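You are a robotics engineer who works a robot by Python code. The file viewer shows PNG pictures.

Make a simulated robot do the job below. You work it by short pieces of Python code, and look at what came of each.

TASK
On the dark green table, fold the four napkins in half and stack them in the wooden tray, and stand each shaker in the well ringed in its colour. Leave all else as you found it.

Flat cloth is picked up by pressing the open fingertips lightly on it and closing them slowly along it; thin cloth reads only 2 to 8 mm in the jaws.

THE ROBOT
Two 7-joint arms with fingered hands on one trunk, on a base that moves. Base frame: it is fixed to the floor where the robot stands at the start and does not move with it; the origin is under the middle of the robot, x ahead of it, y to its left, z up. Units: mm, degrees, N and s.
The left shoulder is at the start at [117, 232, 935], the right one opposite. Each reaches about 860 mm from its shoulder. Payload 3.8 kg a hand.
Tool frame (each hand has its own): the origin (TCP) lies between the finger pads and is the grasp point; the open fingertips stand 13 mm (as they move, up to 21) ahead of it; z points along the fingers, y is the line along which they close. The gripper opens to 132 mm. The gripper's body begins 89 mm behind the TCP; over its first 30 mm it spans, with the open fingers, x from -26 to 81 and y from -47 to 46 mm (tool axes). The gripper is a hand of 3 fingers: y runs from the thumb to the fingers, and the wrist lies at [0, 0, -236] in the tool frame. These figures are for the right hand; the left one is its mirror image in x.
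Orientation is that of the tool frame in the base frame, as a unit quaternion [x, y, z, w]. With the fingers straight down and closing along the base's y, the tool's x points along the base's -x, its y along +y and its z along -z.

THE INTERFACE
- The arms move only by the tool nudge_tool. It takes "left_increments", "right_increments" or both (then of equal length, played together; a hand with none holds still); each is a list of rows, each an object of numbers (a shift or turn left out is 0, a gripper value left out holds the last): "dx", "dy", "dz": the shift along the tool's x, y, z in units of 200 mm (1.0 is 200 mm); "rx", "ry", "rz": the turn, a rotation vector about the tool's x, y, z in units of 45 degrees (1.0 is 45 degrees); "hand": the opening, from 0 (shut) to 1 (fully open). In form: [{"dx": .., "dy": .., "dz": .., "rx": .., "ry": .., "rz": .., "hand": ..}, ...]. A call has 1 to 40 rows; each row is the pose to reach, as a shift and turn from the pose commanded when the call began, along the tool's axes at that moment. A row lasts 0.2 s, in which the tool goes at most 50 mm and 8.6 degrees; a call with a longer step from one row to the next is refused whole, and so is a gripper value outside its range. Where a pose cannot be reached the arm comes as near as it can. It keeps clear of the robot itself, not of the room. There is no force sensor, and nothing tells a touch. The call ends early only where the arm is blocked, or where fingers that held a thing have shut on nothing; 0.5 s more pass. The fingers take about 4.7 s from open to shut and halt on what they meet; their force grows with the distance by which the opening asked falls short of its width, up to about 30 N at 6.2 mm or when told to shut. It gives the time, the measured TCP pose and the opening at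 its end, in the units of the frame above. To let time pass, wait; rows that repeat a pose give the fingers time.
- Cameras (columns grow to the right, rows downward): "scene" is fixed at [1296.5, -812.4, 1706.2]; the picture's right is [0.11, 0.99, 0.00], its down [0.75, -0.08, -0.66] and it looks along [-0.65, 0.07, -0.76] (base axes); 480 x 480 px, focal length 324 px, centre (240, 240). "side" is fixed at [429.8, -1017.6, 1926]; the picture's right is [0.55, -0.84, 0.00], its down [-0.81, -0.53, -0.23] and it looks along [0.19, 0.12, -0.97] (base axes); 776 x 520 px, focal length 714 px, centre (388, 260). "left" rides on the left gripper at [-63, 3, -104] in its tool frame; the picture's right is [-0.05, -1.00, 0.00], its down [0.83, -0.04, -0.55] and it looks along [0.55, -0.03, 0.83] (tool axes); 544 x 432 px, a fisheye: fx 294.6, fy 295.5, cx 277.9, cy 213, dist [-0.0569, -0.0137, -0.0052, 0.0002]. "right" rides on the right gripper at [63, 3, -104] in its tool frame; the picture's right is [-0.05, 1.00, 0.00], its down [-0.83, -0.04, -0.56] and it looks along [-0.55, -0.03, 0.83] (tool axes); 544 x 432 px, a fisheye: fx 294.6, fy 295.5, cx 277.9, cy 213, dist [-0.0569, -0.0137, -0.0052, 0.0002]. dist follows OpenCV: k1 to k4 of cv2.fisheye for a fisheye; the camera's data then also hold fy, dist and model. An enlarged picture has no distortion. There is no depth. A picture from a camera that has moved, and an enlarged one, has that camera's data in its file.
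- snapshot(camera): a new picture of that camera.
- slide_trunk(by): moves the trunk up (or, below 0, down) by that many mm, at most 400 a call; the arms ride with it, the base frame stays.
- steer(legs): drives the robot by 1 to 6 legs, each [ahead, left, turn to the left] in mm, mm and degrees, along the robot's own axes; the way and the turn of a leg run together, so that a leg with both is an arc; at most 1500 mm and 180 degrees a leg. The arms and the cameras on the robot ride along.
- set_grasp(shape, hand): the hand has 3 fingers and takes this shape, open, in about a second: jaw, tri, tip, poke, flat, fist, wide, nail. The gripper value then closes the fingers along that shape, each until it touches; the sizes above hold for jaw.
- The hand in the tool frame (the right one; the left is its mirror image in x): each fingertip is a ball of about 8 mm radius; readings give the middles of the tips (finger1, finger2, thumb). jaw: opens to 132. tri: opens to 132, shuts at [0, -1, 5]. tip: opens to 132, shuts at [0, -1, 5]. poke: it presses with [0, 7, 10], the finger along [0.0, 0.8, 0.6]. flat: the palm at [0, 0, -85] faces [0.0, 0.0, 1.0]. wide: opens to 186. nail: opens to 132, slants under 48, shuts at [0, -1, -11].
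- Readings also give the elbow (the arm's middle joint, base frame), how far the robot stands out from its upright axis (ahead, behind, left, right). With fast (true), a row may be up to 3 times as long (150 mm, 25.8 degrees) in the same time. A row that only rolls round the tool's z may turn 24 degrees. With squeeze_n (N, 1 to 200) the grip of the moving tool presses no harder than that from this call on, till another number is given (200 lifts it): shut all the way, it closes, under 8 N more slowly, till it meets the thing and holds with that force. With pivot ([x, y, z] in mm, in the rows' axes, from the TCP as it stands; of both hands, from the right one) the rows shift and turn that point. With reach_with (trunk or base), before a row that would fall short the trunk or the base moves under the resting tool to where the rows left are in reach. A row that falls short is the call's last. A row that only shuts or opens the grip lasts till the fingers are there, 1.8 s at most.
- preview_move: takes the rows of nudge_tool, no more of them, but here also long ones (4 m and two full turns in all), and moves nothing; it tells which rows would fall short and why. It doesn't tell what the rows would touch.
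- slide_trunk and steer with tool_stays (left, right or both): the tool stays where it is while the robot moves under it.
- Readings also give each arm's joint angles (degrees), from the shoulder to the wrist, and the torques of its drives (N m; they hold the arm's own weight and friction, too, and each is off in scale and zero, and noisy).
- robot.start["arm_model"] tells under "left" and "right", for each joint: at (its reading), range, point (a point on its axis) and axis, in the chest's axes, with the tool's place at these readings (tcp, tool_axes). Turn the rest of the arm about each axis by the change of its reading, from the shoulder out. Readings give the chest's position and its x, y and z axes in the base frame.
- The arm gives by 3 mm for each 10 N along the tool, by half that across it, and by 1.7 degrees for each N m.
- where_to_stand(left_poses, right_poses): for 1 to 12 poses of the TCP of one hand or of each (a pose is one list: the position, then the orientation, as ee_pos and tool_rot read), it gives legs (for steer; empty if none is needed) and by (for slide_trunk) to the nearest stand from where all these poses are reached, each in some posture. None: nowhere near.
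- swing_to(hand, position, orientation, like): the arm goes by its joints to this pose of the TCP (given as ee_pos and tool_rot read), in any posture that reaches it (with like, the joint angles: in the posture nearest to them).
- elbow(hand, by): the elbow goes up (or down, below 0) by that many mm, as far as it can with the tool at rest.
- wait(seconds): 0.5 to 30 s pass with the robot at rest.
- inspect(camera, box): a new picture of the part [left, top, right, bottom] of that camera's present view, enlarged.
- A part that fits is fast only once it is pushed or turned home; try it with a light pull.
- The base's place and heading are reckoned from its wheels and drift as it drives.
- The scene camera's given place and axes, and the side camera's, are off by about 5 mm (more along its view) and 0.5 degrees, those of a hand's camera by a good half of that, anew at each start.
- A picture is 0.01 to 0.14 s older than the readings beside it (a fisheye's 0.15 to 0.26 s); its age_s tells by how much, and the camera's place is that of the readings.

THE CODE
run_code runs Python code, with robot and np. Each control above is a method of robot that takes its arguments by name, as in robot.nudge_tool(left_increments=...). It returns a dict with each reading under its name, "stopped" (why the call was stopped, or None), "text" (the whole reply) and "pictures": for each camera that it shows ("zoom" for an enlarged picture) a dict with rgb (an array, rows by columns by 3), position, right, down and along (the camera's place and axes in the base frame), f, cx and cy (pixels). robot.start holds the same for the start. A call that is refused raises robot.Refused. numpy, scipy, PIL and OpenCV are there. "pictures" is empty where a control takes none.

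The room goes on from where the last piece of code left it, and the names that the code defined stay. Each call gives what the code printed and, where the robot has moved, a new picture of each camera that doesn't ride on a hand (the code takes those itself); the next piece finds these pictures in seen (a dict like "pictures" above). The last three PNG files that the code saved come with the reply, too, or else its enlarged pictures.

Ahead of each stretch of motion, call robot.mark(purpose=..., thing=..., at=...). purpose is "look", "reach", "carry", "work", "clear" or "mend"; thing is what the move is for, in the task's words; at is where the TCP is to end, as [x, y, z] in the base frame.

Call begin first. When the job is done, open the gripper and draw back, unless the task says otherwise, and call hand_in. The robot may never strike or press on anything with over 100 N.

Request:
begin()

```text
The code runs in /workdir/runs/start0.
time: 0.0
left_ee_pos: [505.0, -15.0, 878.5]
left_tool_rot: [0.004, 1.0, 0.002, 0.0]
left_grip_width: 131.8
left_shape: jaw
left_fingertips: [[-12.0, 74.0, 4.4], [11.8, 74.3, 5.1], [0.1, -74.9, 5.0]]
left_joint angles: [148.6, 43.0, -80.4, 86.0, -66.5, 96.9, -13.8]
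left_joint torques: [16.27, 4.83, 6.38, -1.18, 0.04, 0.3, 0.35]
left_elbow: [409.7, 263.9, 1069.0]
right_ee_pos: [332.3, -397.7, 907.6]
right_tool_rot: [0.002, 1.0, 0.001, 0.004]
right_grip_width: 131.8
right_shape: jaw
right_fingertips: [[11.8, 74.0, 4.9], [-12.1, 74.2, 5.7], [0.2, -74.9, 4.5]]
right_joint angles: [-57.3, 96.4, 126.5, 119.0, 120.4, -109.8, -51.5]
right_joint torques: [2.05, -1.67, 5.11, -2.82, 0.0, 0.06, 0.02]
right_elbow: [100.0, -548.1, 1027.1]
trunk travel left (down, up): [-218.0, 263.0]
robot x, y, heading: [-0.5, -0.3, 0.2]
stands out: [590.0, 300.0, 320.0, 620.0]
chest position: [70.7, 0.1, 925.1]
chest axes: [[0.7976, 0.0, -0.6032], [0.0, 1.0, 0.0], [0.6032, 0.0, 0.7976]]
at 0 s; pictures: scene, side
```

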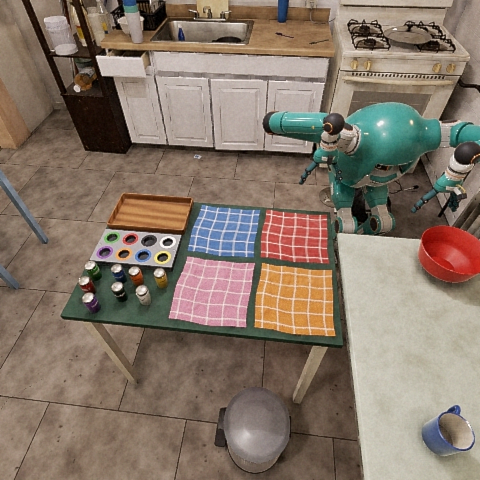

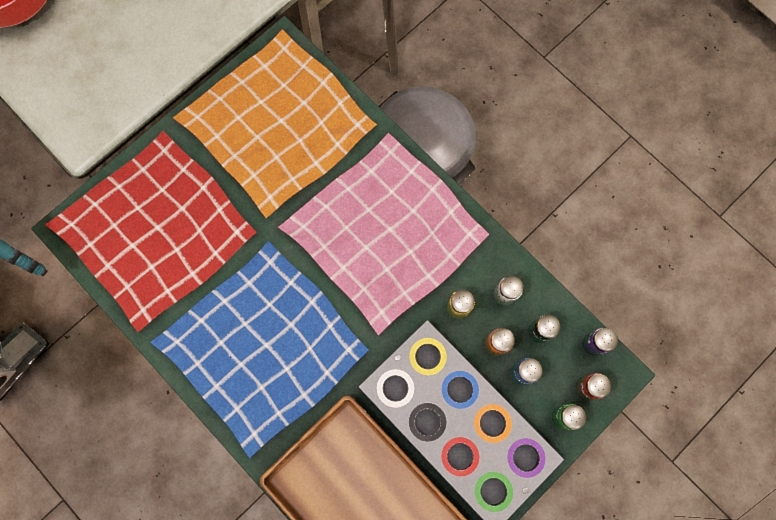

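```python
import json, os
from PIL import Image
print(robot.start.keys())
for k,v in robot.start.items():
    if k not in ('pictures','text'): print(k, v)
for k,v in robot.start['pictures'].items():
    print(k, {a:(b if a!='rgb' else b.shape) for a,b in v.items()})
print([m for m in dir(robot) if not m.startswith('_')])
def save(p, name, scale=1):
    im = Image.fromarray(p['rgb'] if isinstance(p,dict) else p)
    if scale!=1: im = im.resize((int(im.width*scale),int(im.height*scale)), Image.LANCZOS)
    im.save(name)
r1 = robot.inspect(camera='scene', box=[50,170,210,330])
r2 = robot.inspect(camera='side', box=[420,250,660,490])
r3 = robot.inspect(camera='scene', box=[160,180,360,380])
for r in (r1,r2,r3):
    print({k:{a:(b if a!='rgb' else b.shape) for a,b in v.items()} for k,v in r['pictures'].items()})
```

```text
dict_keys(['stopped', 'text', 'time', 'left_ee_pos', 'left_tool_rot', 'left_grip_width', 'left_shape', 'left_fingertips', 'left_joint angles', 'left_joint torques', 'left_elbow', 'right_ee_pos', 'right_tool_rot', 'right_grip_width', 'right_shape', 'right_fingertips', 'right_joint angles', 'right_joint torques', 'right_elbow', 'trunk travel left (down, up)', 'robot x, y, heading', 'stands out', 'chest position', 'chest axes', 'pictures', 'arm_model'])
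stopped None
time 0.0
left_ee_pos [505.0, -15.0, 878.5]
left_tool_rot [0.004, 1.0, 0.002, 0.0]
left_grip_width 131.8
left_shape jaw
left_fingertips [[-12.0, 74.0, 4.4], [11.8, 74.3, 5.1], [0.1, -74.9, 5.0]]
left_joint angles [148.6, 43.0, -80.4, 86.0, -66.5, 96.9, -13.8]
left_joint torques [16.27, 4.83, 6.38, -1.18, 0.04, 0.3, 0.35]
left_elbow [409.7, 263.9, 1069.0]
right_ee_pos [332.3, -397.7, 907.6]
right_tool_rot [0.002, 1.0, 0.001, 0.004]
right_grip_width 131.8
right_shape jaw
right_fingertips [[11.8, 74.0, 4.9], [-12.1, 74.2, 5.7], [0.2, -74.9, 4.5]]
right_joint angles [-57.3, 96.4, 126.5, 119.0, 120.4, -109.8, -51.5]
right_joint torques [2.05, -1.67, 5.11, -2.82, 0.0, 0.06, 0.02]
right_elbow [100.0, -548.1, 1027.1]
trunk travel left (down, up) [-218.0, 263.0]
robot x, y, heading [-0.5, -0.3, 0.2]
stands out [590.0, 300.0, 320.0, 620.0]
chest position [70.7, 0.1, 925.1]
chest axes [[0.7976, 0.0, -0.6032], [0.0, 1.0, 0.0], [0.6032, 0.0, 0.7976]]
arm_model {'left': {'at': [148.6, 43.03, -80.41, 85.96, -66.47, 96.9, -13.84], 'range': [[-66.0, 170.0], [-23.0, 147.0], [-147.0, 147.0], [2.0, 144.0], [-164.0, 164.0], [-115.0, 115.0], [-172.0, 172.0]], 'point': [[20.0, 173.9, 0.0], [30.6, 231.7, 36.1], [76.0, 250.1, 119.6], [184.2, 263.8, 319.3], [208.8, 179.4, 366.5], [232.0, -16.1, 413.3], [265.2, -15.8, 369.5]], 'axis': [[0.0, -0.9553, -0.2955], [-0.8535, -0.154, 0.4978], [-0.4689, -0.1895, -0.8627], [0.8794, -0.0096, -0.4759], [-0.1147, 0.966, -0.2316], [0.7747, 0.2329, 0.5879], [-0.6035, -0.0049, 0.7973]], 'slides': [False, False, False, False, False, False, False], 'tcp': [374.7, -14.9, 224.9], 'tool_axes': [[-0.7973, 0.0064, -0.6035], [0.0022, 1.0, 0.0078], [0.6035, 0.0049, -0.7973]]}, 'right': {'at': [-57.32, 96.37, 126.48, 118.99, 120.35, -109.78, -51.47], 'range':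 [[-66.0, 170.0], [-23.0, 147.0], [-147.0, 147.0], [2.0, 144.0], [-164.0, 164.0], [-115.0, 115.0], [-172.0, 172.0]], 'point': [[20.0, -173.9, 0.0], [2.8, -240.1, 9.0], [-12.4, -333.8, 27.7], [-37.9, -548.5, 98.8], [-1.2, -516.2, 185.7], [75.1, -398.3, 331.4], [108.7, -398.1, 287.9]], 'axis': [[0.0, -0.9553, 0.2955], [-0.54, 0.2487, 0.8041], [-0.158, -0.9683, 0.1934], [-0.9257, 0.2134, 0.3122], [0.3771, 0.5827, 0.7199], [0.4922, -0.7845, 0.3772], [0.6106, 0.0024, -0.7919]], 'slides': [False, False, False, False, False, False, False], 'tcp': [219.5, -397.7, 144.2], 'tool_axes': [[-0.7919, 0.0035, -0.6106], [0.0013, 1.0, 0.004], [0.6106, 0.0024, -0.7919]]}}
scene {'position': array([1296.5, -812.4, 1706.2]), 'right': array([0.1119, 0.9937, 0.    ]), 'down': array([ 0.7509, -0.0846, -0.655 ]), 'along': array([-0.6509,  0.0733, -0.7557]), 'f': 324.0, 'cx': 240.0, 'cy': 240.0, 'age_s': 0.11, 'rgb': (480, 480, 3)}
right {'position': array([ 269.9, -394.5, 1010.7]), 'right': array([0.0552, 0.9985, 0.0029]), 'down': array([ 0.8255, -0.0473,  0.5623]), 'along': array([ 0.5616, -0.0287, -0.8269]), 'f': 294.6, 'cx': 277.9, 'cy': 213.0, 'fy': 295.5, 'dist': array([-0.0569, -0.0137, -0.0052,  0.0002]), 'model': 'fisheye', 'age_s': 0.196, 'rgb': (432, 544, 3)}
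left {'position': array([568. , -12.5, 982.7]), 'right': array([ 0.046, -0.999, -0.005]), 'down': array([-0.8309, -0.0411,  0.555 ]), 'along': array([-0.5546, -0.0214, -0.8319]), 'f': 294.6, 'cx': 277.9, 'cy': 213.0, 'fy': 295.5, 'dist': array([-0.0569, -0.0137, -0.0052,  0.0002]), 'model': 'fisheye', 'age_s': 0.203, 'rgb': (432, 544, 3)}
side {'position': array([  429.8, -1017.6,  1926. ]), 'right': array([ 0.5478, -0.8366,  0.    ]), 'down': array([-0.8149, -0.5336, -0.2262]), 'along': array([ 0.1892,  0.1239, -0.9741]), 'f': 714.3, 'cx': 388.0, 'cy': 260.0, 'age_s': 0.105, 'rgb': (520, 776, 3)}
['Refused', 'start']
{'zoom': {'position': array([1296.5, -812.4, 1706.2]), 'right': array([0.1119, 0.9937, 0.    ]), 'down': array([ 0.7509, -0.0846, -0.655 ]), 'along': array([-0.6509,  0.0733, -0.7557]), 'f': 972.1, 'cx': 570.0, 'cy': 210.0, 'age_s': 0.11, 'rgb': (480, 480, 3)}}
{'zoom': {'position': array([  429.8, -1017.6,  1926. ]), 'right': array([ 0.5478, -0.8366,  0.    ]), 'down': array([-0.8149, -0.5336, -0.2262]), 'along': array([ 0.1892,  0.1239, -0.9741]), 'f': 1547.7, 'cx': 58.7, 'cy': 21.7, 'age_s': 0.105, 'rgb': (520, 776, 3)}}
{'zoom': {'position': array([1296.5, -812.4, 1706.2]), 'right': array([0.1119, 0.9937, 0.    ]), 'down': array([ 0.7509, -0.0846, -0.655 ]), 'along': array([-0.6509,  0.0733, -0.7557]), 'f': 777.7, 'cx': 192.0, 'cy': 144.0, 'age_s': 0.11, 'rgb': (480, 480, 3)}}
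at 0 s; pictures: 002_zoom.png, 003_zoom.png, 004_zoom.png
```

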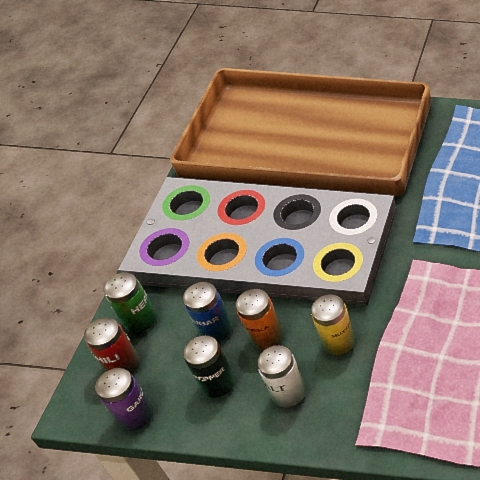

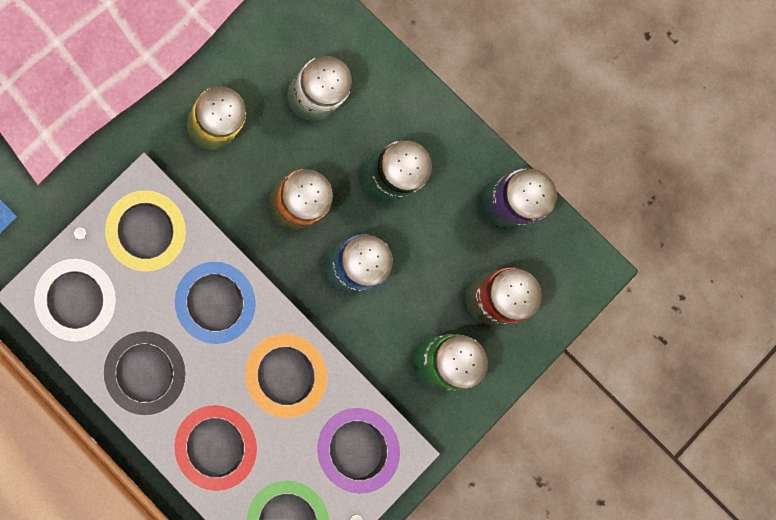

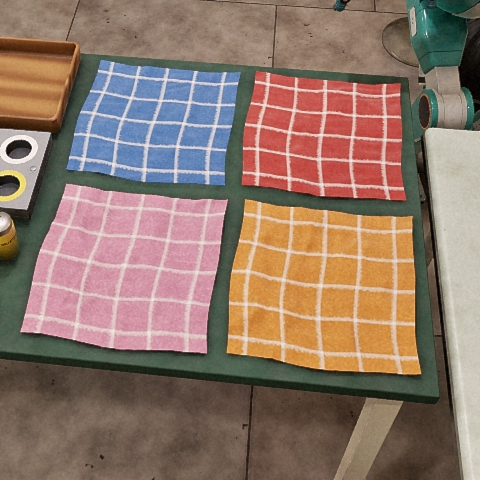

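```python
import cv2
from scipy.spatial.transform import Rotation as R
def ray(p,u,v):
    if p.get('model')=='fisheye':
        K=np.array([[p['f'],0,p['cx']],[0,p['fy'],p['cy']],[0,0,1]])
        xy=cv2.fisheye.undistortPoints(np.array([[[u,v]]],float),K,np.array(p['dist'],float))[0,0]
        x,y=xy
    else:
        x=(u-p['cx'])/p['f']; y=(v-p['cy'])/p['f']
    d=np.array(p['right'])*x+np.array(p['down'])*y+np.array(p['along'])
    return np.array(p['position'],float), d/np.linalg.norm(d)
def onz(p,u,v,z):
    o,d=ray(p,u,v); return o+d*(z-o[2])/d[2]
def proj(p,X):
    X=np.atleast_2d(np.array(X,float)); d=X-np.array(p['position'])
    c=np.stack([d@np.array(p['right']),d@np.array(p['down']),d@np.array(p['along'])],1)
    if p.get('model')=='fisheye':
        r=np.hypot(c[:,0],c[:,1]); th=np.arctan2(r,c[:,2]); k=p['dist']
        td=th*(1+k[0]*th**2+k[1]*th**4+k[2]*th**6+k[3]*th**8)
        s=td/np.maximum(r,1e-9)
        return np.stack([p['f']*c[:,0]*s+p['cx'],p['fy']*c[:,1]*s+p['cy']],1)
    return np.stack([p['f']*c[:,0]/c[:,2]+p['cx'],p['f']*c[:,1]/c[:,2]+p['cy']],1)
def tri(obs):
    A=np.zeros((3,3));b=np.zeros(3);rs=[]
    for p,u,v in obs:
        o,d=ray(p,u,v);M=np.eye(3)-np.outer(d,d);A+=M;b+=M@o;rs.append((o,M))
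    X=np.linalg.solve(A,b)
    return X,[round(float(np.linalg.norm(M@(X-o))),1) for o,M in rs]
np.set_printoptions(precision=1,suppress=True,linewidth=160)
S0=robot.start['pictures']['scene']; D0=robot.start['pictures']['side']
z1=r1['pictures']['zoom'];z2=r2['pictures']['zoom'];z3=r3['pictures']['zoom']
print('table corner far right',tri([(z1,32,437),(z2,637,271)]))
print('table corner far left',tri([(z3,439,397),(D0,284,16)]))
print('table corner near left',tri([(z3,417,65),(D0,32,229)]))
for n,a,b in [('yellow',(338,262),(145,230)),('white',(352,216),(75,299)),('blue',(279,257),(215,302)),('black',(297,212),(145,372)),('orange',(222,252),(286,375)),('red',(241,207),(215,447)),('purple',(164,247),(358,450))]:
    print('well',n,tri([(z1,*a),(z2,*b)]))
for n,a,b in [('yellow',(329,309),(220,110)),('white',(276,361),(327,79)),('blue',(200,296),(367,259)),('black',(202,351),(406,165)),('orange',(255,304),(307,194)),('red',(103,334),(516,293)),('purple',(114,383),(531,193)),('green',(121,288),(461,361))]:
    print('shaker',n,tri([(z1,*a),(z2,*b)]))
save(robot.start['pictures']['left'],'l.png');save(robot.start['pictures']['right'],'r.png'); save(S0,'s.png',2)
```

```text
table corner far right (array([  733.6, -1334.3,   754.3]), [1.8, 1.8])
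table corner far left (array([ 934.2, -460.2,  759.7]), [0.8, 0.8])
table corner near left (array([ 371.3, -332. ,  781. ]), [13.7, 13.7])
well yellow (array([  554.4, -1010. ,   785.3]), [1.5, 1.5])
well white (array([ 484.6, -994.8,  787.1]), [0.9, 0.9])
well blue (array([  538.4, -1080.7,   785. ]), [1.3, 1.3])
well black (array([  468.7, -1064.5,   785.3]), [1.6, 1.6])
well orange (array([  522.4, -1150.4,   784.4]), [1.6, 1.6])
well red (array([  452.2, -1134.6,   785.2]), [1.1, 1.1])
well purple (array([  506.2, -1221. ,   784. ]), [1.0, 1.0])
shaker yellow (array([  652.1, -1008.8,   825.6]), [1.9, 1.9])
shaker white (array([  713.6, -1061.3,   825.9]), [2.1, 2.1])
shaker blue (array([  618.4, -1151.9,   826. ]), [1.6, 1.6])
shaker black (array([  691.2, -1141. ,   824.5]), [2.0, 2.0])
shaker orange (array([  634.7, -1091.9,   823.6]), [2.7, 2.7])
shaker red (array([  655.7, -1251.5,   822.7]), [2.2, 2.2])
shaker purple (array([  722.1, -1225.5,   826.5]), [1.7, 1.7])
shaker green (array([  594.2, -1243.1,   822.3]), [1.5, 1.5])
at 0 s; pictures: l.png, r.png, s.png
```

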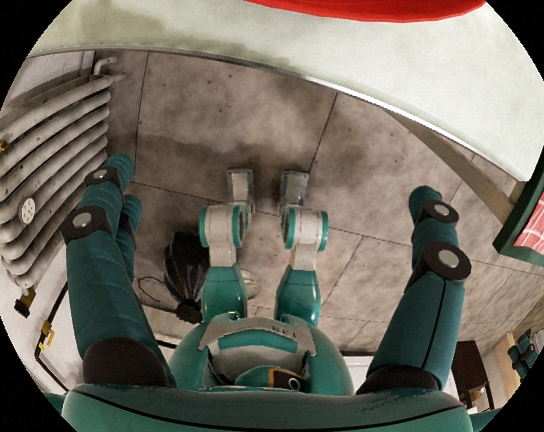

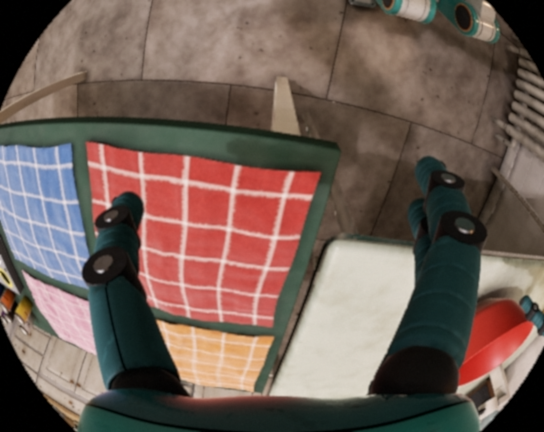

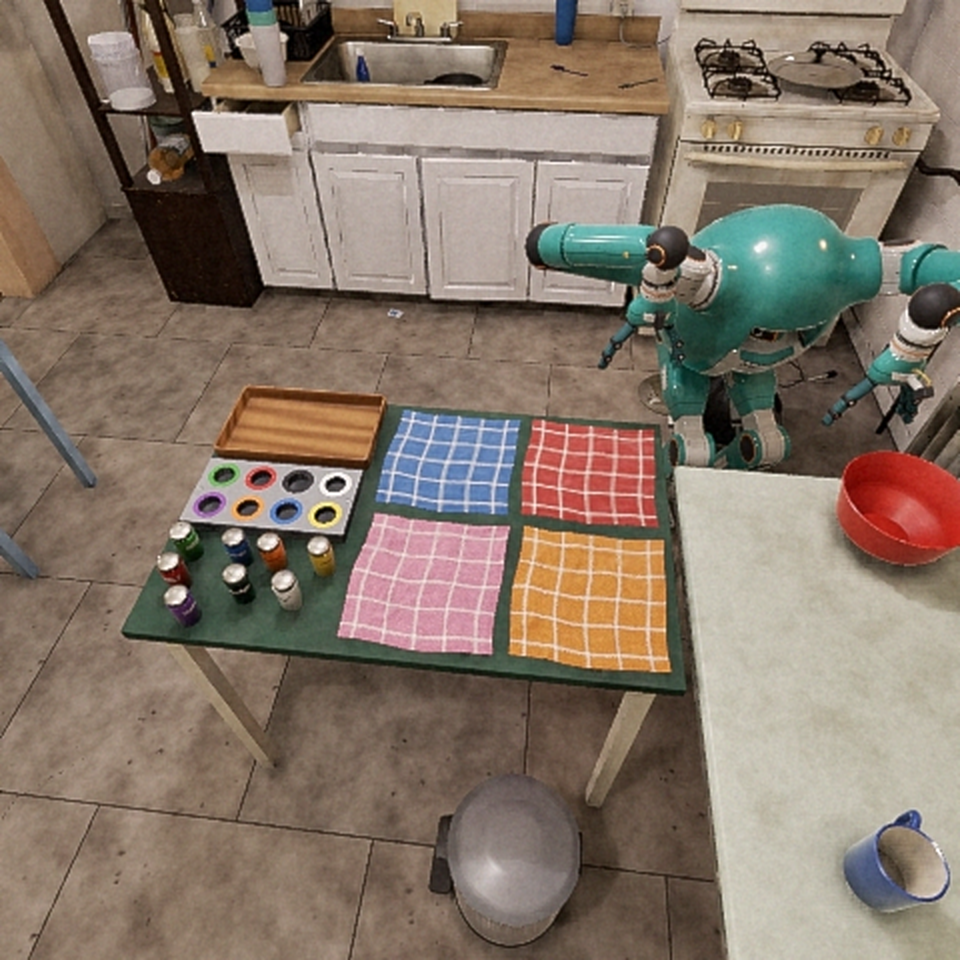

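```python
from PIL import ImageDraw
TH=np.arctan2(-(934.2-733.6),(1334.3-460.2))
print(np.degrees(TH))
EU=np.array([np.cos(TH),np.sin(TH),0]); EV=np.array([-np.sin(TH),np.cos(TH),0])
def W(u,v,z): return EU*u+EV*v+np.array([0,0,z])
def T(X): X=np.array(X,float); return np.array([X@EU,X@EV,X[2]])
def ortho(p,z,u0,u1,v0,v1,s=1.0,grid=50):
    # image: up = +u, left = +v
    nu=int((u1-u0)*s); nv=int((v1-v0)*s)
    uu=u1-(np.arange(nu)+.5)/s; vv=v1-(np.arange(nv)+.5)/s
    V,U=np.meshgrid(vv,uu)
    X=U.reshape(-1,1)*EU+V.reshape(-1,1)*EV+np.array([0,0,z])
    px=proj(p,X).astype(np.float32)
    im=cv2.remap(p['rgb'],(px[:,0]-0.5).reshape(nu,nv),(px[:,1]-0.5).reshape(nu,nv),cv2.INTER_CUBIC)
    if grid:
        I=Image.fromarray(im); d=ImageDraw.Draw(I,'RGBA')
        for u in np.arange(np.ceil(u0/grid)*grid,u1,grid):
            d.line([(0,(u1-u)*s),(nv,(u1-u)*s)],fill=(0,255,255,70)); d.text((2,(u1-u)*s),'%d'%u,fill=(255,255,0,255))
        for v in np.arange(np.ceil(v0/grid)*grid,v1,grid):
            d.line([((v1-v)*s,0),((v1-v)*s,nu)],fill=(0,255,255,70)); d.text(((v1-v)*s+2,2),'%d'%v,fill=(255,255,0,255))
        im=np.array(I)
    return im
save(ortho(D0,757,350,1100,-1250,-150,1.0),'a.png')
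save(ortho(S0,757,350,1100,-1250,-150,1.0),'b.png')
save(ortho(S0,0,-1400,1400,-2200,1000,0.35,200),'c.png')
print(T([0,0,0]),T([934.2,-460.2,759.7]),T([733.6,-1334.3,754.3]))
```

```text
-12.925182487460932
[0. 0. 0.] [1013.5 -239.6  759.7] [ 1013.5 -1136.4   754.3]
at 0 s; pictures: a.png, b.png, c.png
```

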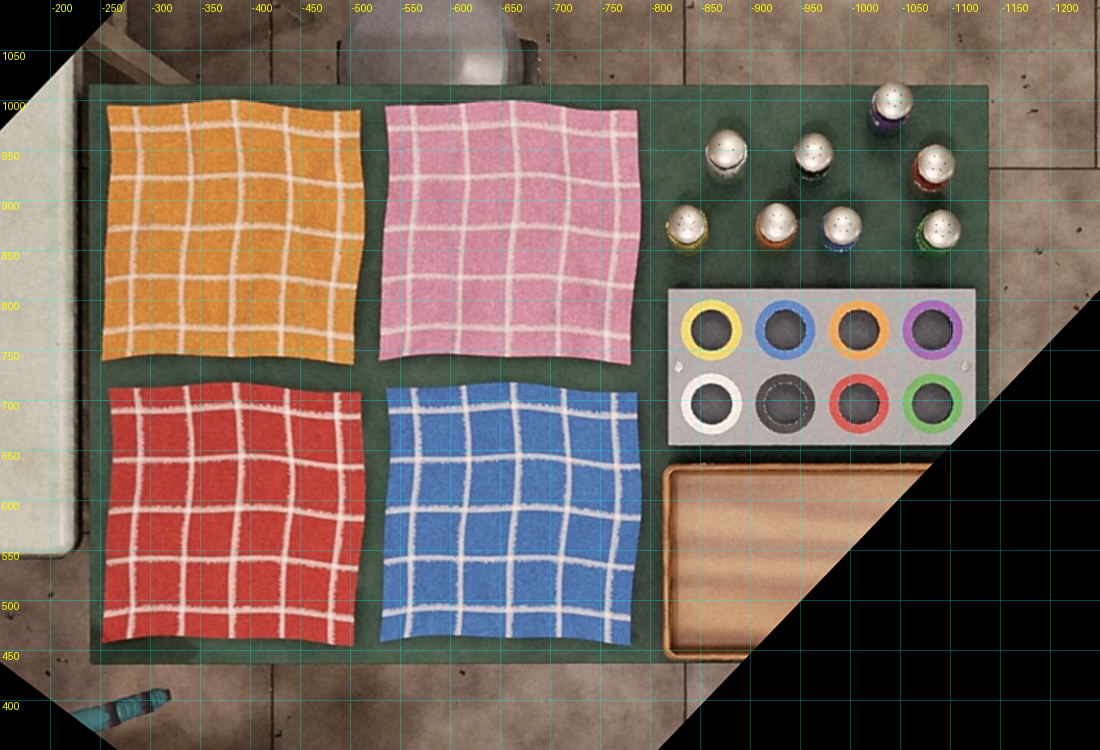

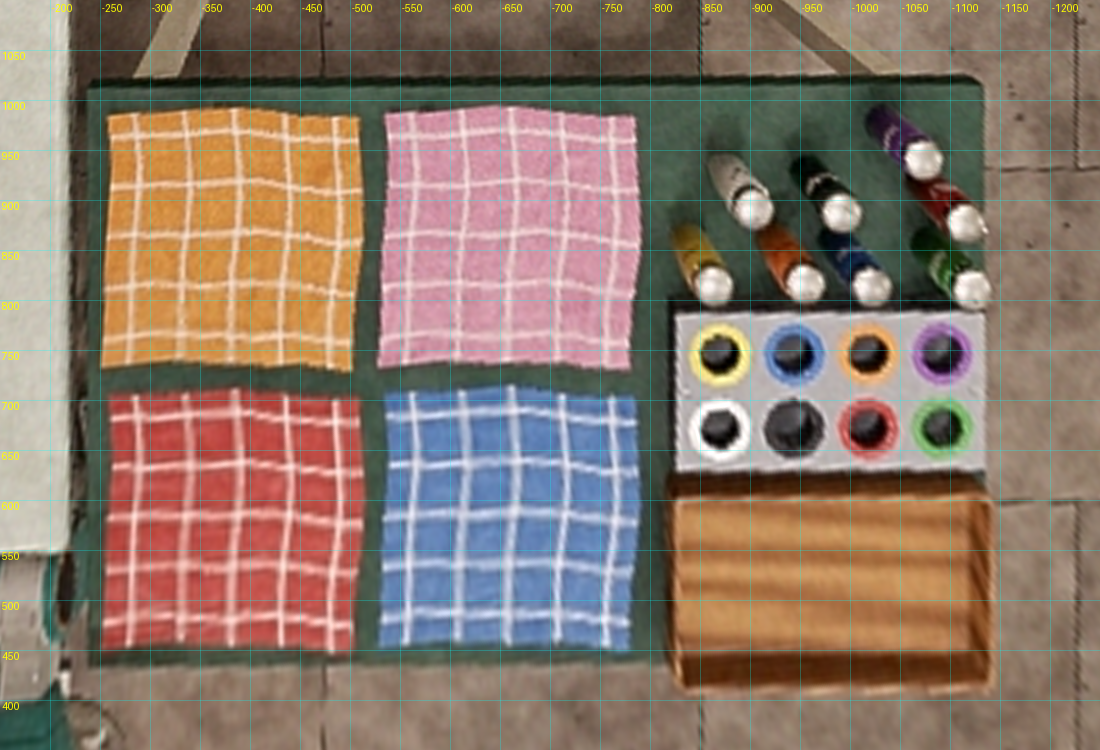

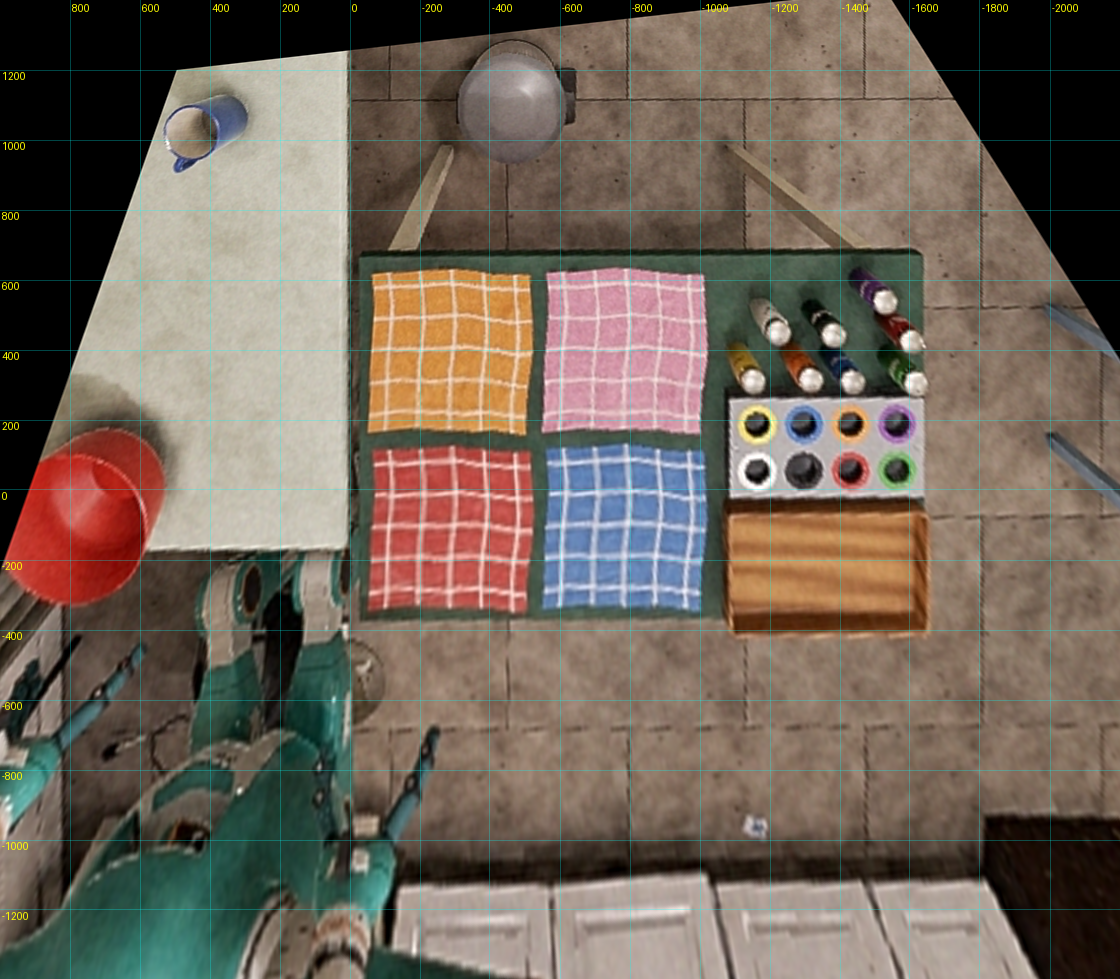

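```python
AM=robot.start['arm_model']
def fk_chest(side,q):
    m=AM[side]; Rm=np.eye(3); t=np.zeros(3); pts=[]; axs=[]
    for i in range(7):
        a=np.array(m['axis'][i],float);a/=np.linalg.norm(a); p=np.array(m['point'][i],float)
        pts.append(Rm@p+t); axs.append(Rm@a)
        Ri=R.from_rotvec(a*np.radians(q[i]-m['at'][i])).as_matrix()
        t=Rm@(p-Ri@p)+t; Rm=Rm@Ri
    return Rm@np.array(m['tcp'])+t, Rm@np.array(m['tool_axes']).T, np.array(pts), np.array(axs)
def fk(side,q,st):
    C=np.array(st['chest axes']).T; c=np.array(st['chest position'])
    p,Rm,pts,axs=fk_chest(side,q)
    return C@p+c, C@Rm, pts@C.T+c, axs@C.T
for s in ('left','right'):
    p,Rm,pts,axs=fk(s,robot.start[s+'_joint angles'],robot.start); print(s,p,R.from_matrix(Rm).as_quat().round(3).tolist());print(pts)
def tool_R(yaw_y):  # tool y axis direction angle in table frame (deg), z down
    a=TH+np.radians(yaw_y); y=np.array([np.cos(a),np.sin(a),0]); z=np.array([0,0,-1.]); return np.stack([np.cross(y,z),y,z],1)
def pose(u,v,z,yaw): return list(W(u,v,z))+list(R.from_matrix(tool_R(yaw)).as_quat())
for name,pl in dict(red=[(586,-381)],blue=[(586,-660)],orange=[(866,-381)],pink=[(866,-660)],tray=[(480,-965),(600,-965)],bt=[(586,-660),(480,-965),(600,-965)],bpt=[(586,-660),(866,-660),(480,-965),(600,-965)],all=[(586,-381),(866,-381),(480,-965),(600,-965)]).items():
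    for yaw in (0,180):
        L=[pose(u,v+95,z,yaw) for u,v in pl for z in (775,920)]; Rr=[pose(u,v-95,z,yaw) for u,v in pl for z in (775,920)]
        w=robot.where_to_stand(left_poses=L,right_poses=Rr)
        print(name,yaw,w['text'] if isinstance(w,dict) else w)
a=robot.inspect(camera='scene', box=[290,90,480,280])
```

```text
left [505.  -15.  878.4] [0.003, 1.0, 0.003, 0.0]
[[  86.7  174.   913. ]
 [ 116.9  231.8  935.4]
 [ 203.5  250.2  974.6]
 [ 410.2  263.7 1068.7]
 [ 458.2  179.3 1091.4]
 [ 504.7  -16.3 1114.7]
 [ 504.8  -16.  1059.7]]
right [ 332.7 -397.3  907.8] [0.001, 1.0, 0.001, 0.005]
[[  86.7 -173.8  913. ]
 [  78.4 -240.   930.6]
 [  77.6 -333.7  954.7]
 [ 100.2 -548.4 1026.7]
 [ 181.9 -516.  1074. ]
 [ 330.5 -398.  1144.2]
 [ 331.  -397.8 1089.3]]
red 0 legs: [[75.0, -300.0, 0.0]]
by: 100.0
red 180 legs: [[75.0, -300.0, 0.0]]
by: 100.0
blue 0 legs: [[75.0, -525.0, 0.0]]
by: 100.0
blue 180 legs: [[75.0, -525.0, 0.0]]
by: 100.0
orange 0 legs: [[225.0, -675.0, 0.0]]
by: 200.0
orange 180 legs: [[225.0, -675.0, 0.0]]
by: 200.0
pink 0 legs: [[225.0, -750.0, 0.0]]
by: 200.0
pink 180 legs: [[225.0, -750.0, 0.0]]
by: 200.0
tray 0 legs: [[75.0, -675.0, 0.0], [0.0, 0.0, -30.0]]
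by: 100.0
tray 180 legs: [[75.0, -675.0, 0.0], [0.0, 0.0, -30.0]]
by: 100.0
bt 0 legs: [[75.0, -675.0, 0.0], [0.0, 0.0, -30.0]]
by: 0.0
bt 180 legs: [[75.0, -675.0, 0.0], [0.0, 0.0, -30.0]]
by: 0.0
bpt 0 legs: [[150.0, -675.0, 0.0], [0.0, 0.0, -15.0]]
by: 200.0
bpt 180 legs: [[150.0, -675.0, 0.0], [0.0, 0.0, -15.0]]
by: 200.0
all 0 legs: None
by: None
all 180 legs: None
by: None
at 0 s; pictures: scene, side, 021_zoom.png
```

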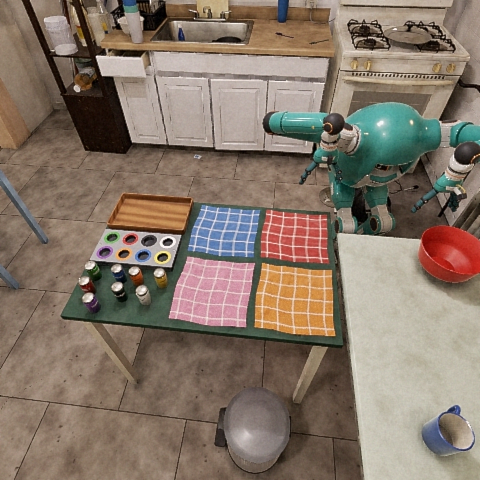

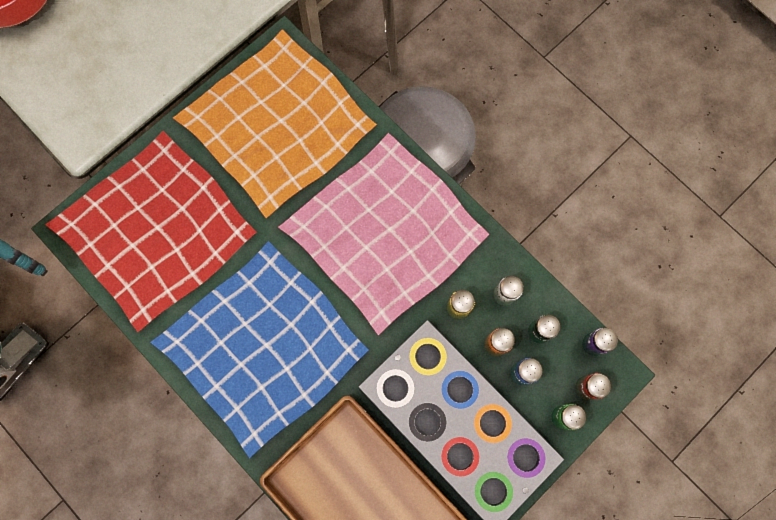

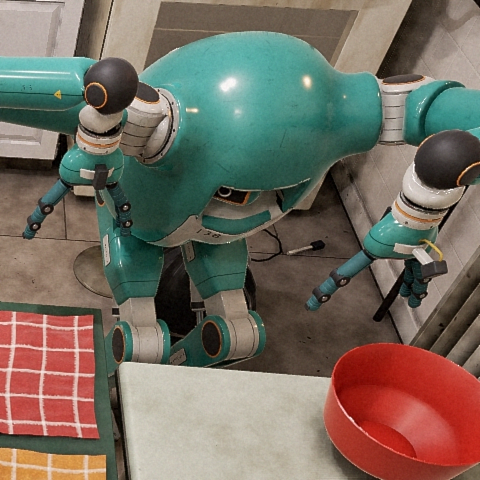

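```python
L0=robot.start['pictures']['left']; R0=robot.start['pictures']['right']; za=a['pictures']['zoom']
print('toes',onz(L0,240,170,20),onz(L0,295,172,20))
print('belly label',tri([(L0,283,328),(za,212,232)]))
print('shin R',tri([(L0,305,222),(za,143,338)]))
for x in (150,200,250):
    print(x,[ (z,proj(za,[x,0,z])[0].round().tolist()) for z in (757,850,950,1050)])
from scipy.optimize import least_squares
def ik(side,p,Rt,q0,st,w=0.02,qpref=None):
    rng=np.array(AM[side]['range'],float); q0=np.clip(np.array(q0,float),rng[:,0]+1.01,rng[:,1]-1.01)
    qp=q0 if qpref is None else np.array(qpref,float)
    def f(q):
        pp,Rm,_,_=fk(side,q,st)
        return np.r_[pp-p, 300*R.from_matrix(Rm@Rt.T).as_rotvec(), w*(q-qp)]
    s=least_squares(f,q0,bounds=(rng[:,0]+1,rng[:,1]-1))
    return s.x, np.linalg.norm(s.fun[:6])
def Rdown(a):  # tool y at angle a (deg) from robot x
    a=np.radians(a); y=np.array([np.cos(a),np.sin(a),0]); z=np.array([0,0,-1.]); return np.stack([np.cross(y,z),y,z],1)
st=robot.start
for side,sg in (('left',1),('right',-1)):
    for yaw in (0,180):
        for p in ([400,95*sg,775],[680,95*sg,775],[400,95*sg,920],[680,95*sg,920]):
            q,e=ik(side,np.array(p,float),Rdown(yaw),st[side+'_joint angles'],st)
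            print(side,yaw,p,q,round(e,1),fk(side,q,st)[2][3])
```

```text
toes [106.4 108.9  20. ] [107.1 -91.   20. ]
belly label (array([150.1, -37.5, 709.3]), [5.8, 5.8])
shin R (array([156.4, -95.5, 422. ]), [13.2, 13.2])
150 [(757, [239.0, 213.0]), (850, [256.0, 171.0]), (950, [277.0, 121.0]), (1050, [301.0, 65.0])]
200 [(757, [250.0, 230.0]), (850, [268.0, 188.0]), (950, [290.0, 137.0]), (1050, [315.0, 81.0])]
250 [(757, [261.0, 248.0]), (850, [281.0, 206.0]), (950, [304.0, 155.0]), (1050, [331.0, 98.0])]
left 0 [400, 95, 775] [132.   64.9 -73.5 128.4 -74.2  89.8 -86.6] 0.0 [ 389.2  393.8 1004.3]
left 0 [680, 95, 775] [ 134.4   40.6  -84.2   51.7  -78.8   93.2 -139.6] 0.0 [435.1 265.3 988.9]
left 0 [400, 95, 920] [139.9  61.7 -56.6 114.6 -59.3 109.  -87.4] 0.0 [ 387.2  372.3 1045. ]
left 0 [680, 95, 920] [ 148.5   29.7  -85.5   22.   -76.5  108.6 -154.5] 0.1 [ 414.9  189.8 1054.9]
left 180 [400, 95, 775] [148.8  66.3 -93.8 128.5 -69.7  77.5  89.4] 0.0 [ 369.1  387.4 1065.8]
left 180 [680, 95, 775] [138.   40.7 -93.   51.6 -71.6  89.6  39.4] 0.0 [ 432.2  262.3 1004.2]
left 180 [400, 95, 920] [167.9  67.3 -93.5 115.  -50.2  90.4  79.4] 0.0 [ 322.8  383.2 1135.5]
left 180 [680, 95, 920] [149.4  29.6 -90.1  21.7 -72.2 107.8  25.1] 0.1 [ 413.9  188.7 1057. ]
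right 0 [400, -95, 775] [-34.6 146.   90.  122.7 110.2 -80.1  82.8] 19.2 [ 329.7 -409.2 1041.9]
right 0 [680, -95, 775] [-44.1 146.   90.   88.7 103.8 -72.2  48.9] 133.8 [ 338.3 -415.6 1009.4]
right 0 [400, -95, 920] [-14.7 146.   90.  109.5 128.4 -93.5  75.6] 22.3 [ 295.4 -400.5 1103. ]
right 0 [680, -95, 920] [-30.3 146.   90.   82.5 111.5 -83.3  46.5] 145.3 [ 324.1 -406.8 1055.9]
right 180 [400, -95, 775] [-34.6 146.   90.  122.7 110.2 -80.2 -97.2] 19.1 [ 329.7 -409.2 1041.8]
right 180 [680, -95, 775] [ -44.1  146.    90.    88.7  103.8  -72.2 -131.1] 133.8 [ 338.3 -415.6 1009.4]
right 180 [400, -95, 920] [ -14.7  146.    90.   109.5  128.4  -93.5 -104.4] 22.2 [ 295.4 -400.5 1103. ]
right 180 [680, -95, 920] [ -30.3  146.    90.    82.5  111.5  -83.3 -133.5] 145.3 [ 324.1 -406.8 1055.9]
at 0 s; pictures: none, as the robot has not moved
```

```python
ST=robot.start
def cur(side,st=None):
    st=st or ST
    return np.array(st[side+'_ee_pos'],float), R.from_quat(st[side+'_tool_rot']).as_matrix()
def row(p0,R0_,p,Rt,hand=None):
    d=R0_.T@(np.array(p,float)-p0)/200; rv=np.degrees(R.from_matrix(R0_.T@Rt).as_rotvec())/45
    r=dict(dx=float(d[0]),dy=float(d[1]),dz=float(d[2]),rx=float(rv[0]),ry=float(rv[1]),rz=float(rv[2]))
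    if hand is not None: r['hand']=float(hand)
    return r
p0,Rl=cur('left')
for yaw in (0,180):
  for P in ([[400,95,775]],[[330,95,800]],[[280,95,800]],[[660,95,775]],[[690,95,775]],[[660,95,920]],[[380,-190,800]]):
    rows=[row(p0,Rl,p,Rdown(yaw)) for p in P]
    try:
        r=robot.preview_move(left_increments=rows); print(yaw,P,r['text'])
    except robot.Refused as e: print('ref',e)
```

```text
0 [[400, 95, 775]] every row is in reach
left fingertips at the last pose, as now bent (base frame): [[474.0, 83.0, 770.0], [474.0, 107.0, 770.0], [325.0, 95.0, 771.0]]
0 [[330, 95, 800]] every row is in reach
left fingertips at the last pose, as now bent (base frame): [[404.0, 83.0, 795.0], [404.0, 107.0, 795.0], [255.0, 95.0, 796.0]]
0 [[280, 95, 800]] left hand would fall short: row 1 (row 1: joint 4, 6 at its end (1 is at the shoulder); short by 7.0 mm and 3.0 degrees; the last pose is in reach with the trunk moved by -50.0 mm; with reach_with the robot looks for a place from which the rows are in reach)
left fingertips at the last pose, as now bent (base frame): [[354.0, 83.0, 795.0], [354.0, 107.0, 795.0], [205.0, 95.0, 796.0]]
0 [[660, 95, 775]] every row is in reach
left fingertips at the last pose, as now bent (base frame): [[734.0, 84.0, 770.0], [734.0, 108.0, 770.0], [585.0, 95.0, 771.0]]
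0 [[690, 95, 775]] every row is in reach
left fingertips at the last pose, as now bent (base frame): [[764.0, 84.0, 770.0], [764.0, 108.0, 770.0], [615.0, 95.0, 771.0]]
0 [[660, 95, 920]] every row is in reach
left fingertips at the last pose, as now bent (base frame): [[734.0, 83.0, 915.0], [734.0, 107.0, 915.0], [585.0, 95.0, 916.0]]
0 [[380, -190, 800]] every row is in reach
left fingertips at the last pose, as now bent (base frame): [[454.0, -202.0, 795.0], [454.0, -178.0, 795.0], [305.0, -190.0, 796.0]]
180 [[400, 95, 775]] every row is in reach
left fingertips at the last pose, as now bent (base frame): [[326.0, 107.0, 770.0], [326.0, 83.0, 770.0], [475.0, 95.0, 771.0]]
180 [[330, 95, 800]] every row is in reach
left fingertips at the last pose, as now bent (base frame): [[256.0, 107.0, 795.0], [256.0, 83.0, 795.0], [405.0, 95.0, 796.0]]
180 [[280, 95, 800]] left hand would fall short: row 1 (row 1: joint 4 at its end (1 is at the shoulder); short by 13.0 mm and 4.0 degrees; the last pose is in reach with the trunk moved by -50.0 mm; with reach_with the robot looks for a place from which the rows are in reach)
left fingertips at the last pose, as now bent (base frame): [[206.0, 107.0, 795.0], [206.0, 83.0, 795.0], [355.0, 95.0, 796.0]]
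180 [[660, 95, 775]] every row is in reach
left fingertips at the last pose, as now bent (base frame): [[586.0, 107.0, 770.0], [586.0, 83.0, 770.0], [735.0, 96.0, 771.0]]
180 [[690, 95, 775]] every row is in reach
left fingertips at the last pose, as now bent (base frame): [[616.0, 107.0, 770.0], [616.0, 83.0, 770.0], [765.0, 96.0, 771.0]]
180 [[660, 95, 920]] every row is in reach
left fingertips at the last pose, as now bent (base frame): [[586.0, 107.0, 915.0], [586.0, 83.0, 915.0], [735.0, 95.0, 916.0]]
180 [[380, -190, 800]] every row is in reach
left fingertips at the last pose, as now bent (base frame): [[306.0, -178.0, 795.0], [306.0, -202.0, 795.0], [455.0, -190.0, 796.0]]
at 0 s; pictures: scene, side
```

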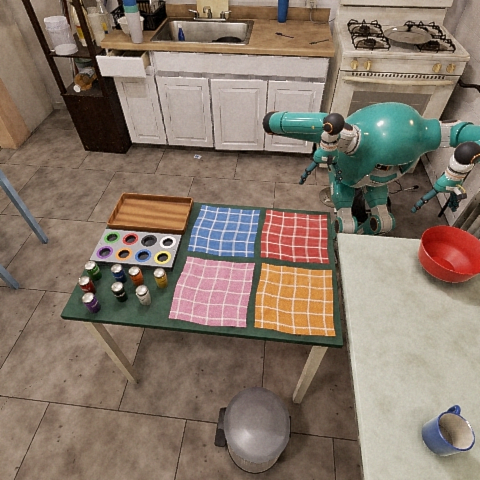

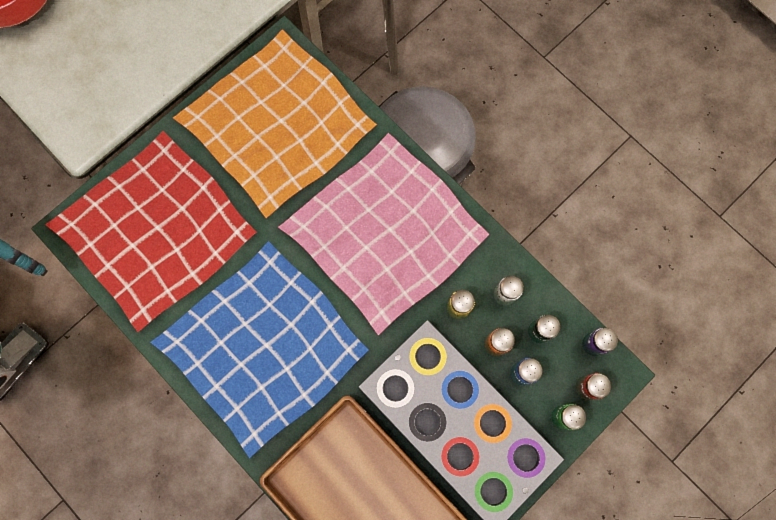

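```python
rs=np.random.RandomState(0)
st=robot.start
ql,e=ik('left',np.array([456,195,830.]),Rdown(180),[140,60,-85,120,-70,80,85],st); print('left',ql,e,fk('left',ql,st)[2][3])
sols=[]
for k in range(40):
    rng=np.array(AM['right']['range']); q0=rs.uniform(rng[:,0],rng[:,1])
    tgt=np.array([456,-20,830.])
    def f(q):
        pp,Rm,pts,_=fk('right',q,st)
        return np.r_[pp-tgt,300*R.from_matrix(Rm@Rdown(180).T).as_rotvec(),0.1*(pts[3][2]-1040),0.01*(pts[3][1]+350)]
    s=least_squares(f,q0,bounds=(rng[:,0],rng[:,1]))
    if np.linalg.norm(s.fun[:6])<1 and not any(np.abs(s.x-x).max()<10 for x in sols):
        sols.append(s.x); print(s.x,fk('right',s.x,st)[2][3])
b1=robot.inspect(camera='side', box=[400,270,530,400])
b2=robot.inspect(camera='scene', box=[95,180,205,290])
```

```text
left [142.8  82.1 -83.4 119.2 -67.3  92.5  68.1] 0.003267507754570703 [ 320.1  460.3 1042.1]
[141.7  51.2 -76.8 106.  -69.7  93.1  86.9] [ 412.  -314.5 1040. ]
[141.7  51.2 -76.8 106.  110.3 -93.1 -93.2] [ 411.9 -314.7 1040. ]
at 0 s; pictures: 038_zoom.png, 039_zoom.png
```

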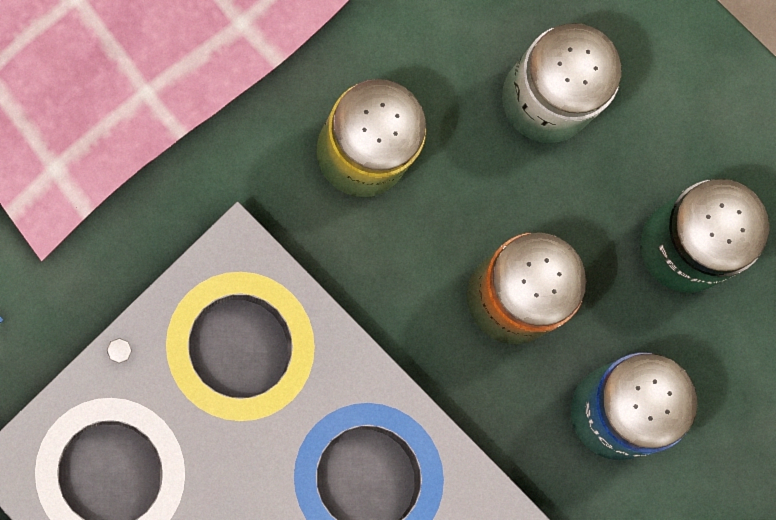

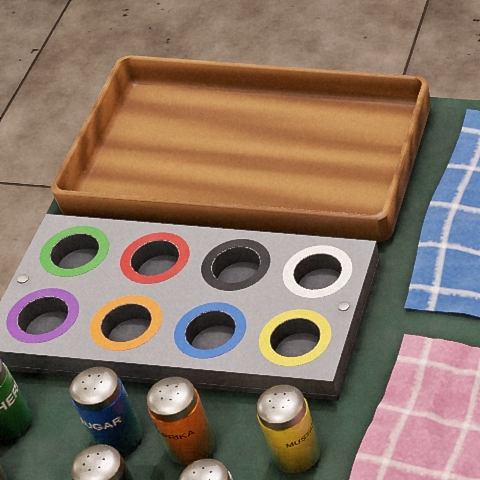

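```python
def upd(r):
    global ST
    ST=r
    if r.get('stopped'): print('STOPPED:',r['stopped'])
    return r
def leg_to(u,v,head_deg):
    x,y,h=ST['robot x, y, heading']; tgt=W(u,v,0); d=tgt[:2]-np.array([x,y]); hr=np.radians(h)
    d=np.array([[np.cos(hr),np.sin(hr)],[-np.sin(hr),np.cos(hr)]])@d
    th=np.radians(head_deg-h)
    if abs(th)>1e-4:
        V=np.array([[np.sin(th)/th,-(1-np.cos(th))/th],[(1-np.cos(th))/th,np.sin(th)/th]]); d=np.linalg.solve(V,d)
    return [float(d[0]),float(d[1]),float(np.degrees(th))]
lg=leg_to(130,-420,np.degrees(TH)); print(lg)
robot.mark(purpose='reach',thing='red napkin',at=W(586,-381,830).tolist())
r=upd(robot.steer(legs=[lg])); print(r['text'])
print(T(r['left_ee_pos']),T(r['right_ee_pos']),T(list(r['robot x, y, heading'][:2])+[0]))
```

```text
[81.78938924764556, -432.6974224507713, -13.12518248746093]
time: 4.3
left_ee_pos: [521.8, -570.7, 878.6]
left_tool_rot: [0.118, 0.993, 0.003, 0.0]
left_grip_width: 131.8
left_shape: jaw
left_fingertips: [[-12.0, 74.0, 4.4], [11.8, 74.3, 5.1], [0.1, -74.9, 5.0]]
left_joint angles: [148.6, 43.0, -80.4, 85.9, -66.5, 96.9, -13.8]
left_joint torques: [16.27, 5.3, 6.4, -1.04, 0.0, 0.18, 0.38]
left_elbow: [493.2, -278.0, 1068.9]
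right_ee_pos: [266.2, -903.9, 908.0]
right_tool_rot: [0.118, 0.993, 0.0, 0.005]
right_grip_width: 131.8
right_shape: jaw
right_fingertips: [[11.8, 74.0, 4.9], [-12.1, 74.2, 5.7], [0.2, -74.9, 4.5]]
right_joint angles: [-57.3, 96.4, 126.5, 119.0, 120.4, -109.8, -51.5]
right_joint torques: [1.82, -1.41, 5.05, -2.83, -0.02, 0.03, 0.05]
right_elbow: [4.9, -997.9, 1027.2]
trunk travel left (down, up): [-219.0, 263.0]
robot x, y, heading: [29.3, -442.2, -13.2]
stands out: [590.0, 300.0, 320.0, 620.0]
chest position: [102.3, -456.8, 925.2]
chest axes: [[0.7765, -0.1829, -0.603], [0.2291, 0.9734, -0.0004], [0.587, -0.1378, 0.7977]]
[ 636.2 -439.5  878.6] [ 461.6 -821.5  908. ] [ 127.5 -424.4    0. ]
at 4 s; pictures: scene, side
```

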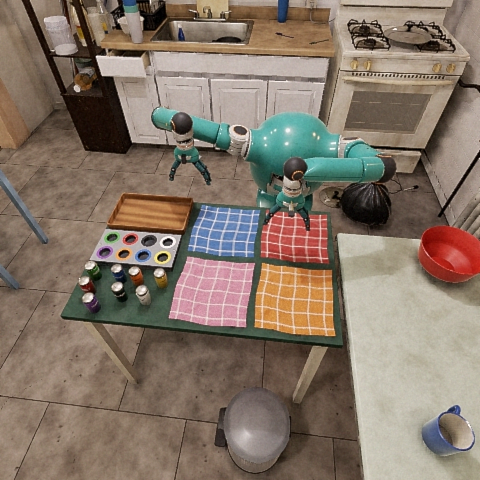

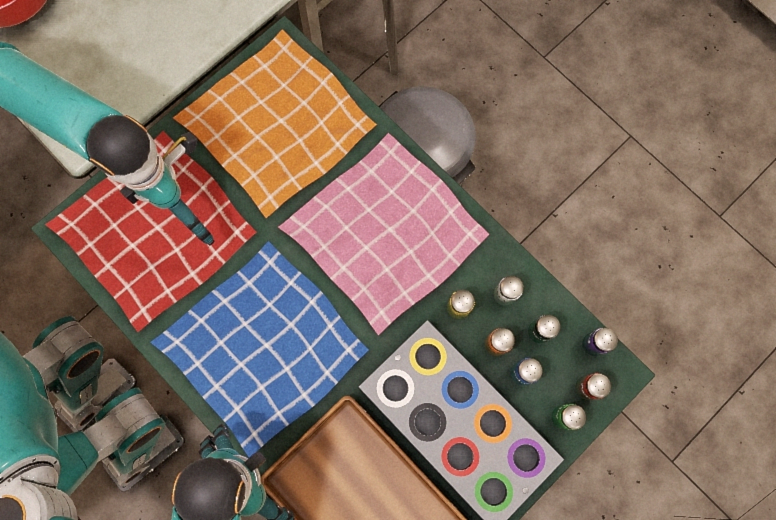

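```python
def snap(c): return robot.snapshot(camera=c)['pictures'][c]
def zoom(c,box): return robot.inspect(camera=c,box=[float(b) for b in box])['pictures']['zoom']
L1=snap('left');R1=snap('right')
save(L1,'l.png',2);save(R1,'r.png',2)
save(np.hstack([ortho(L1,757,400,800,-650,-200,1.3),ortho(R1,757,400,800,-1000,-500,1.3)]),'o.png')
```

```text
at 4 s; pictures: l.png, r.png, o.png
```

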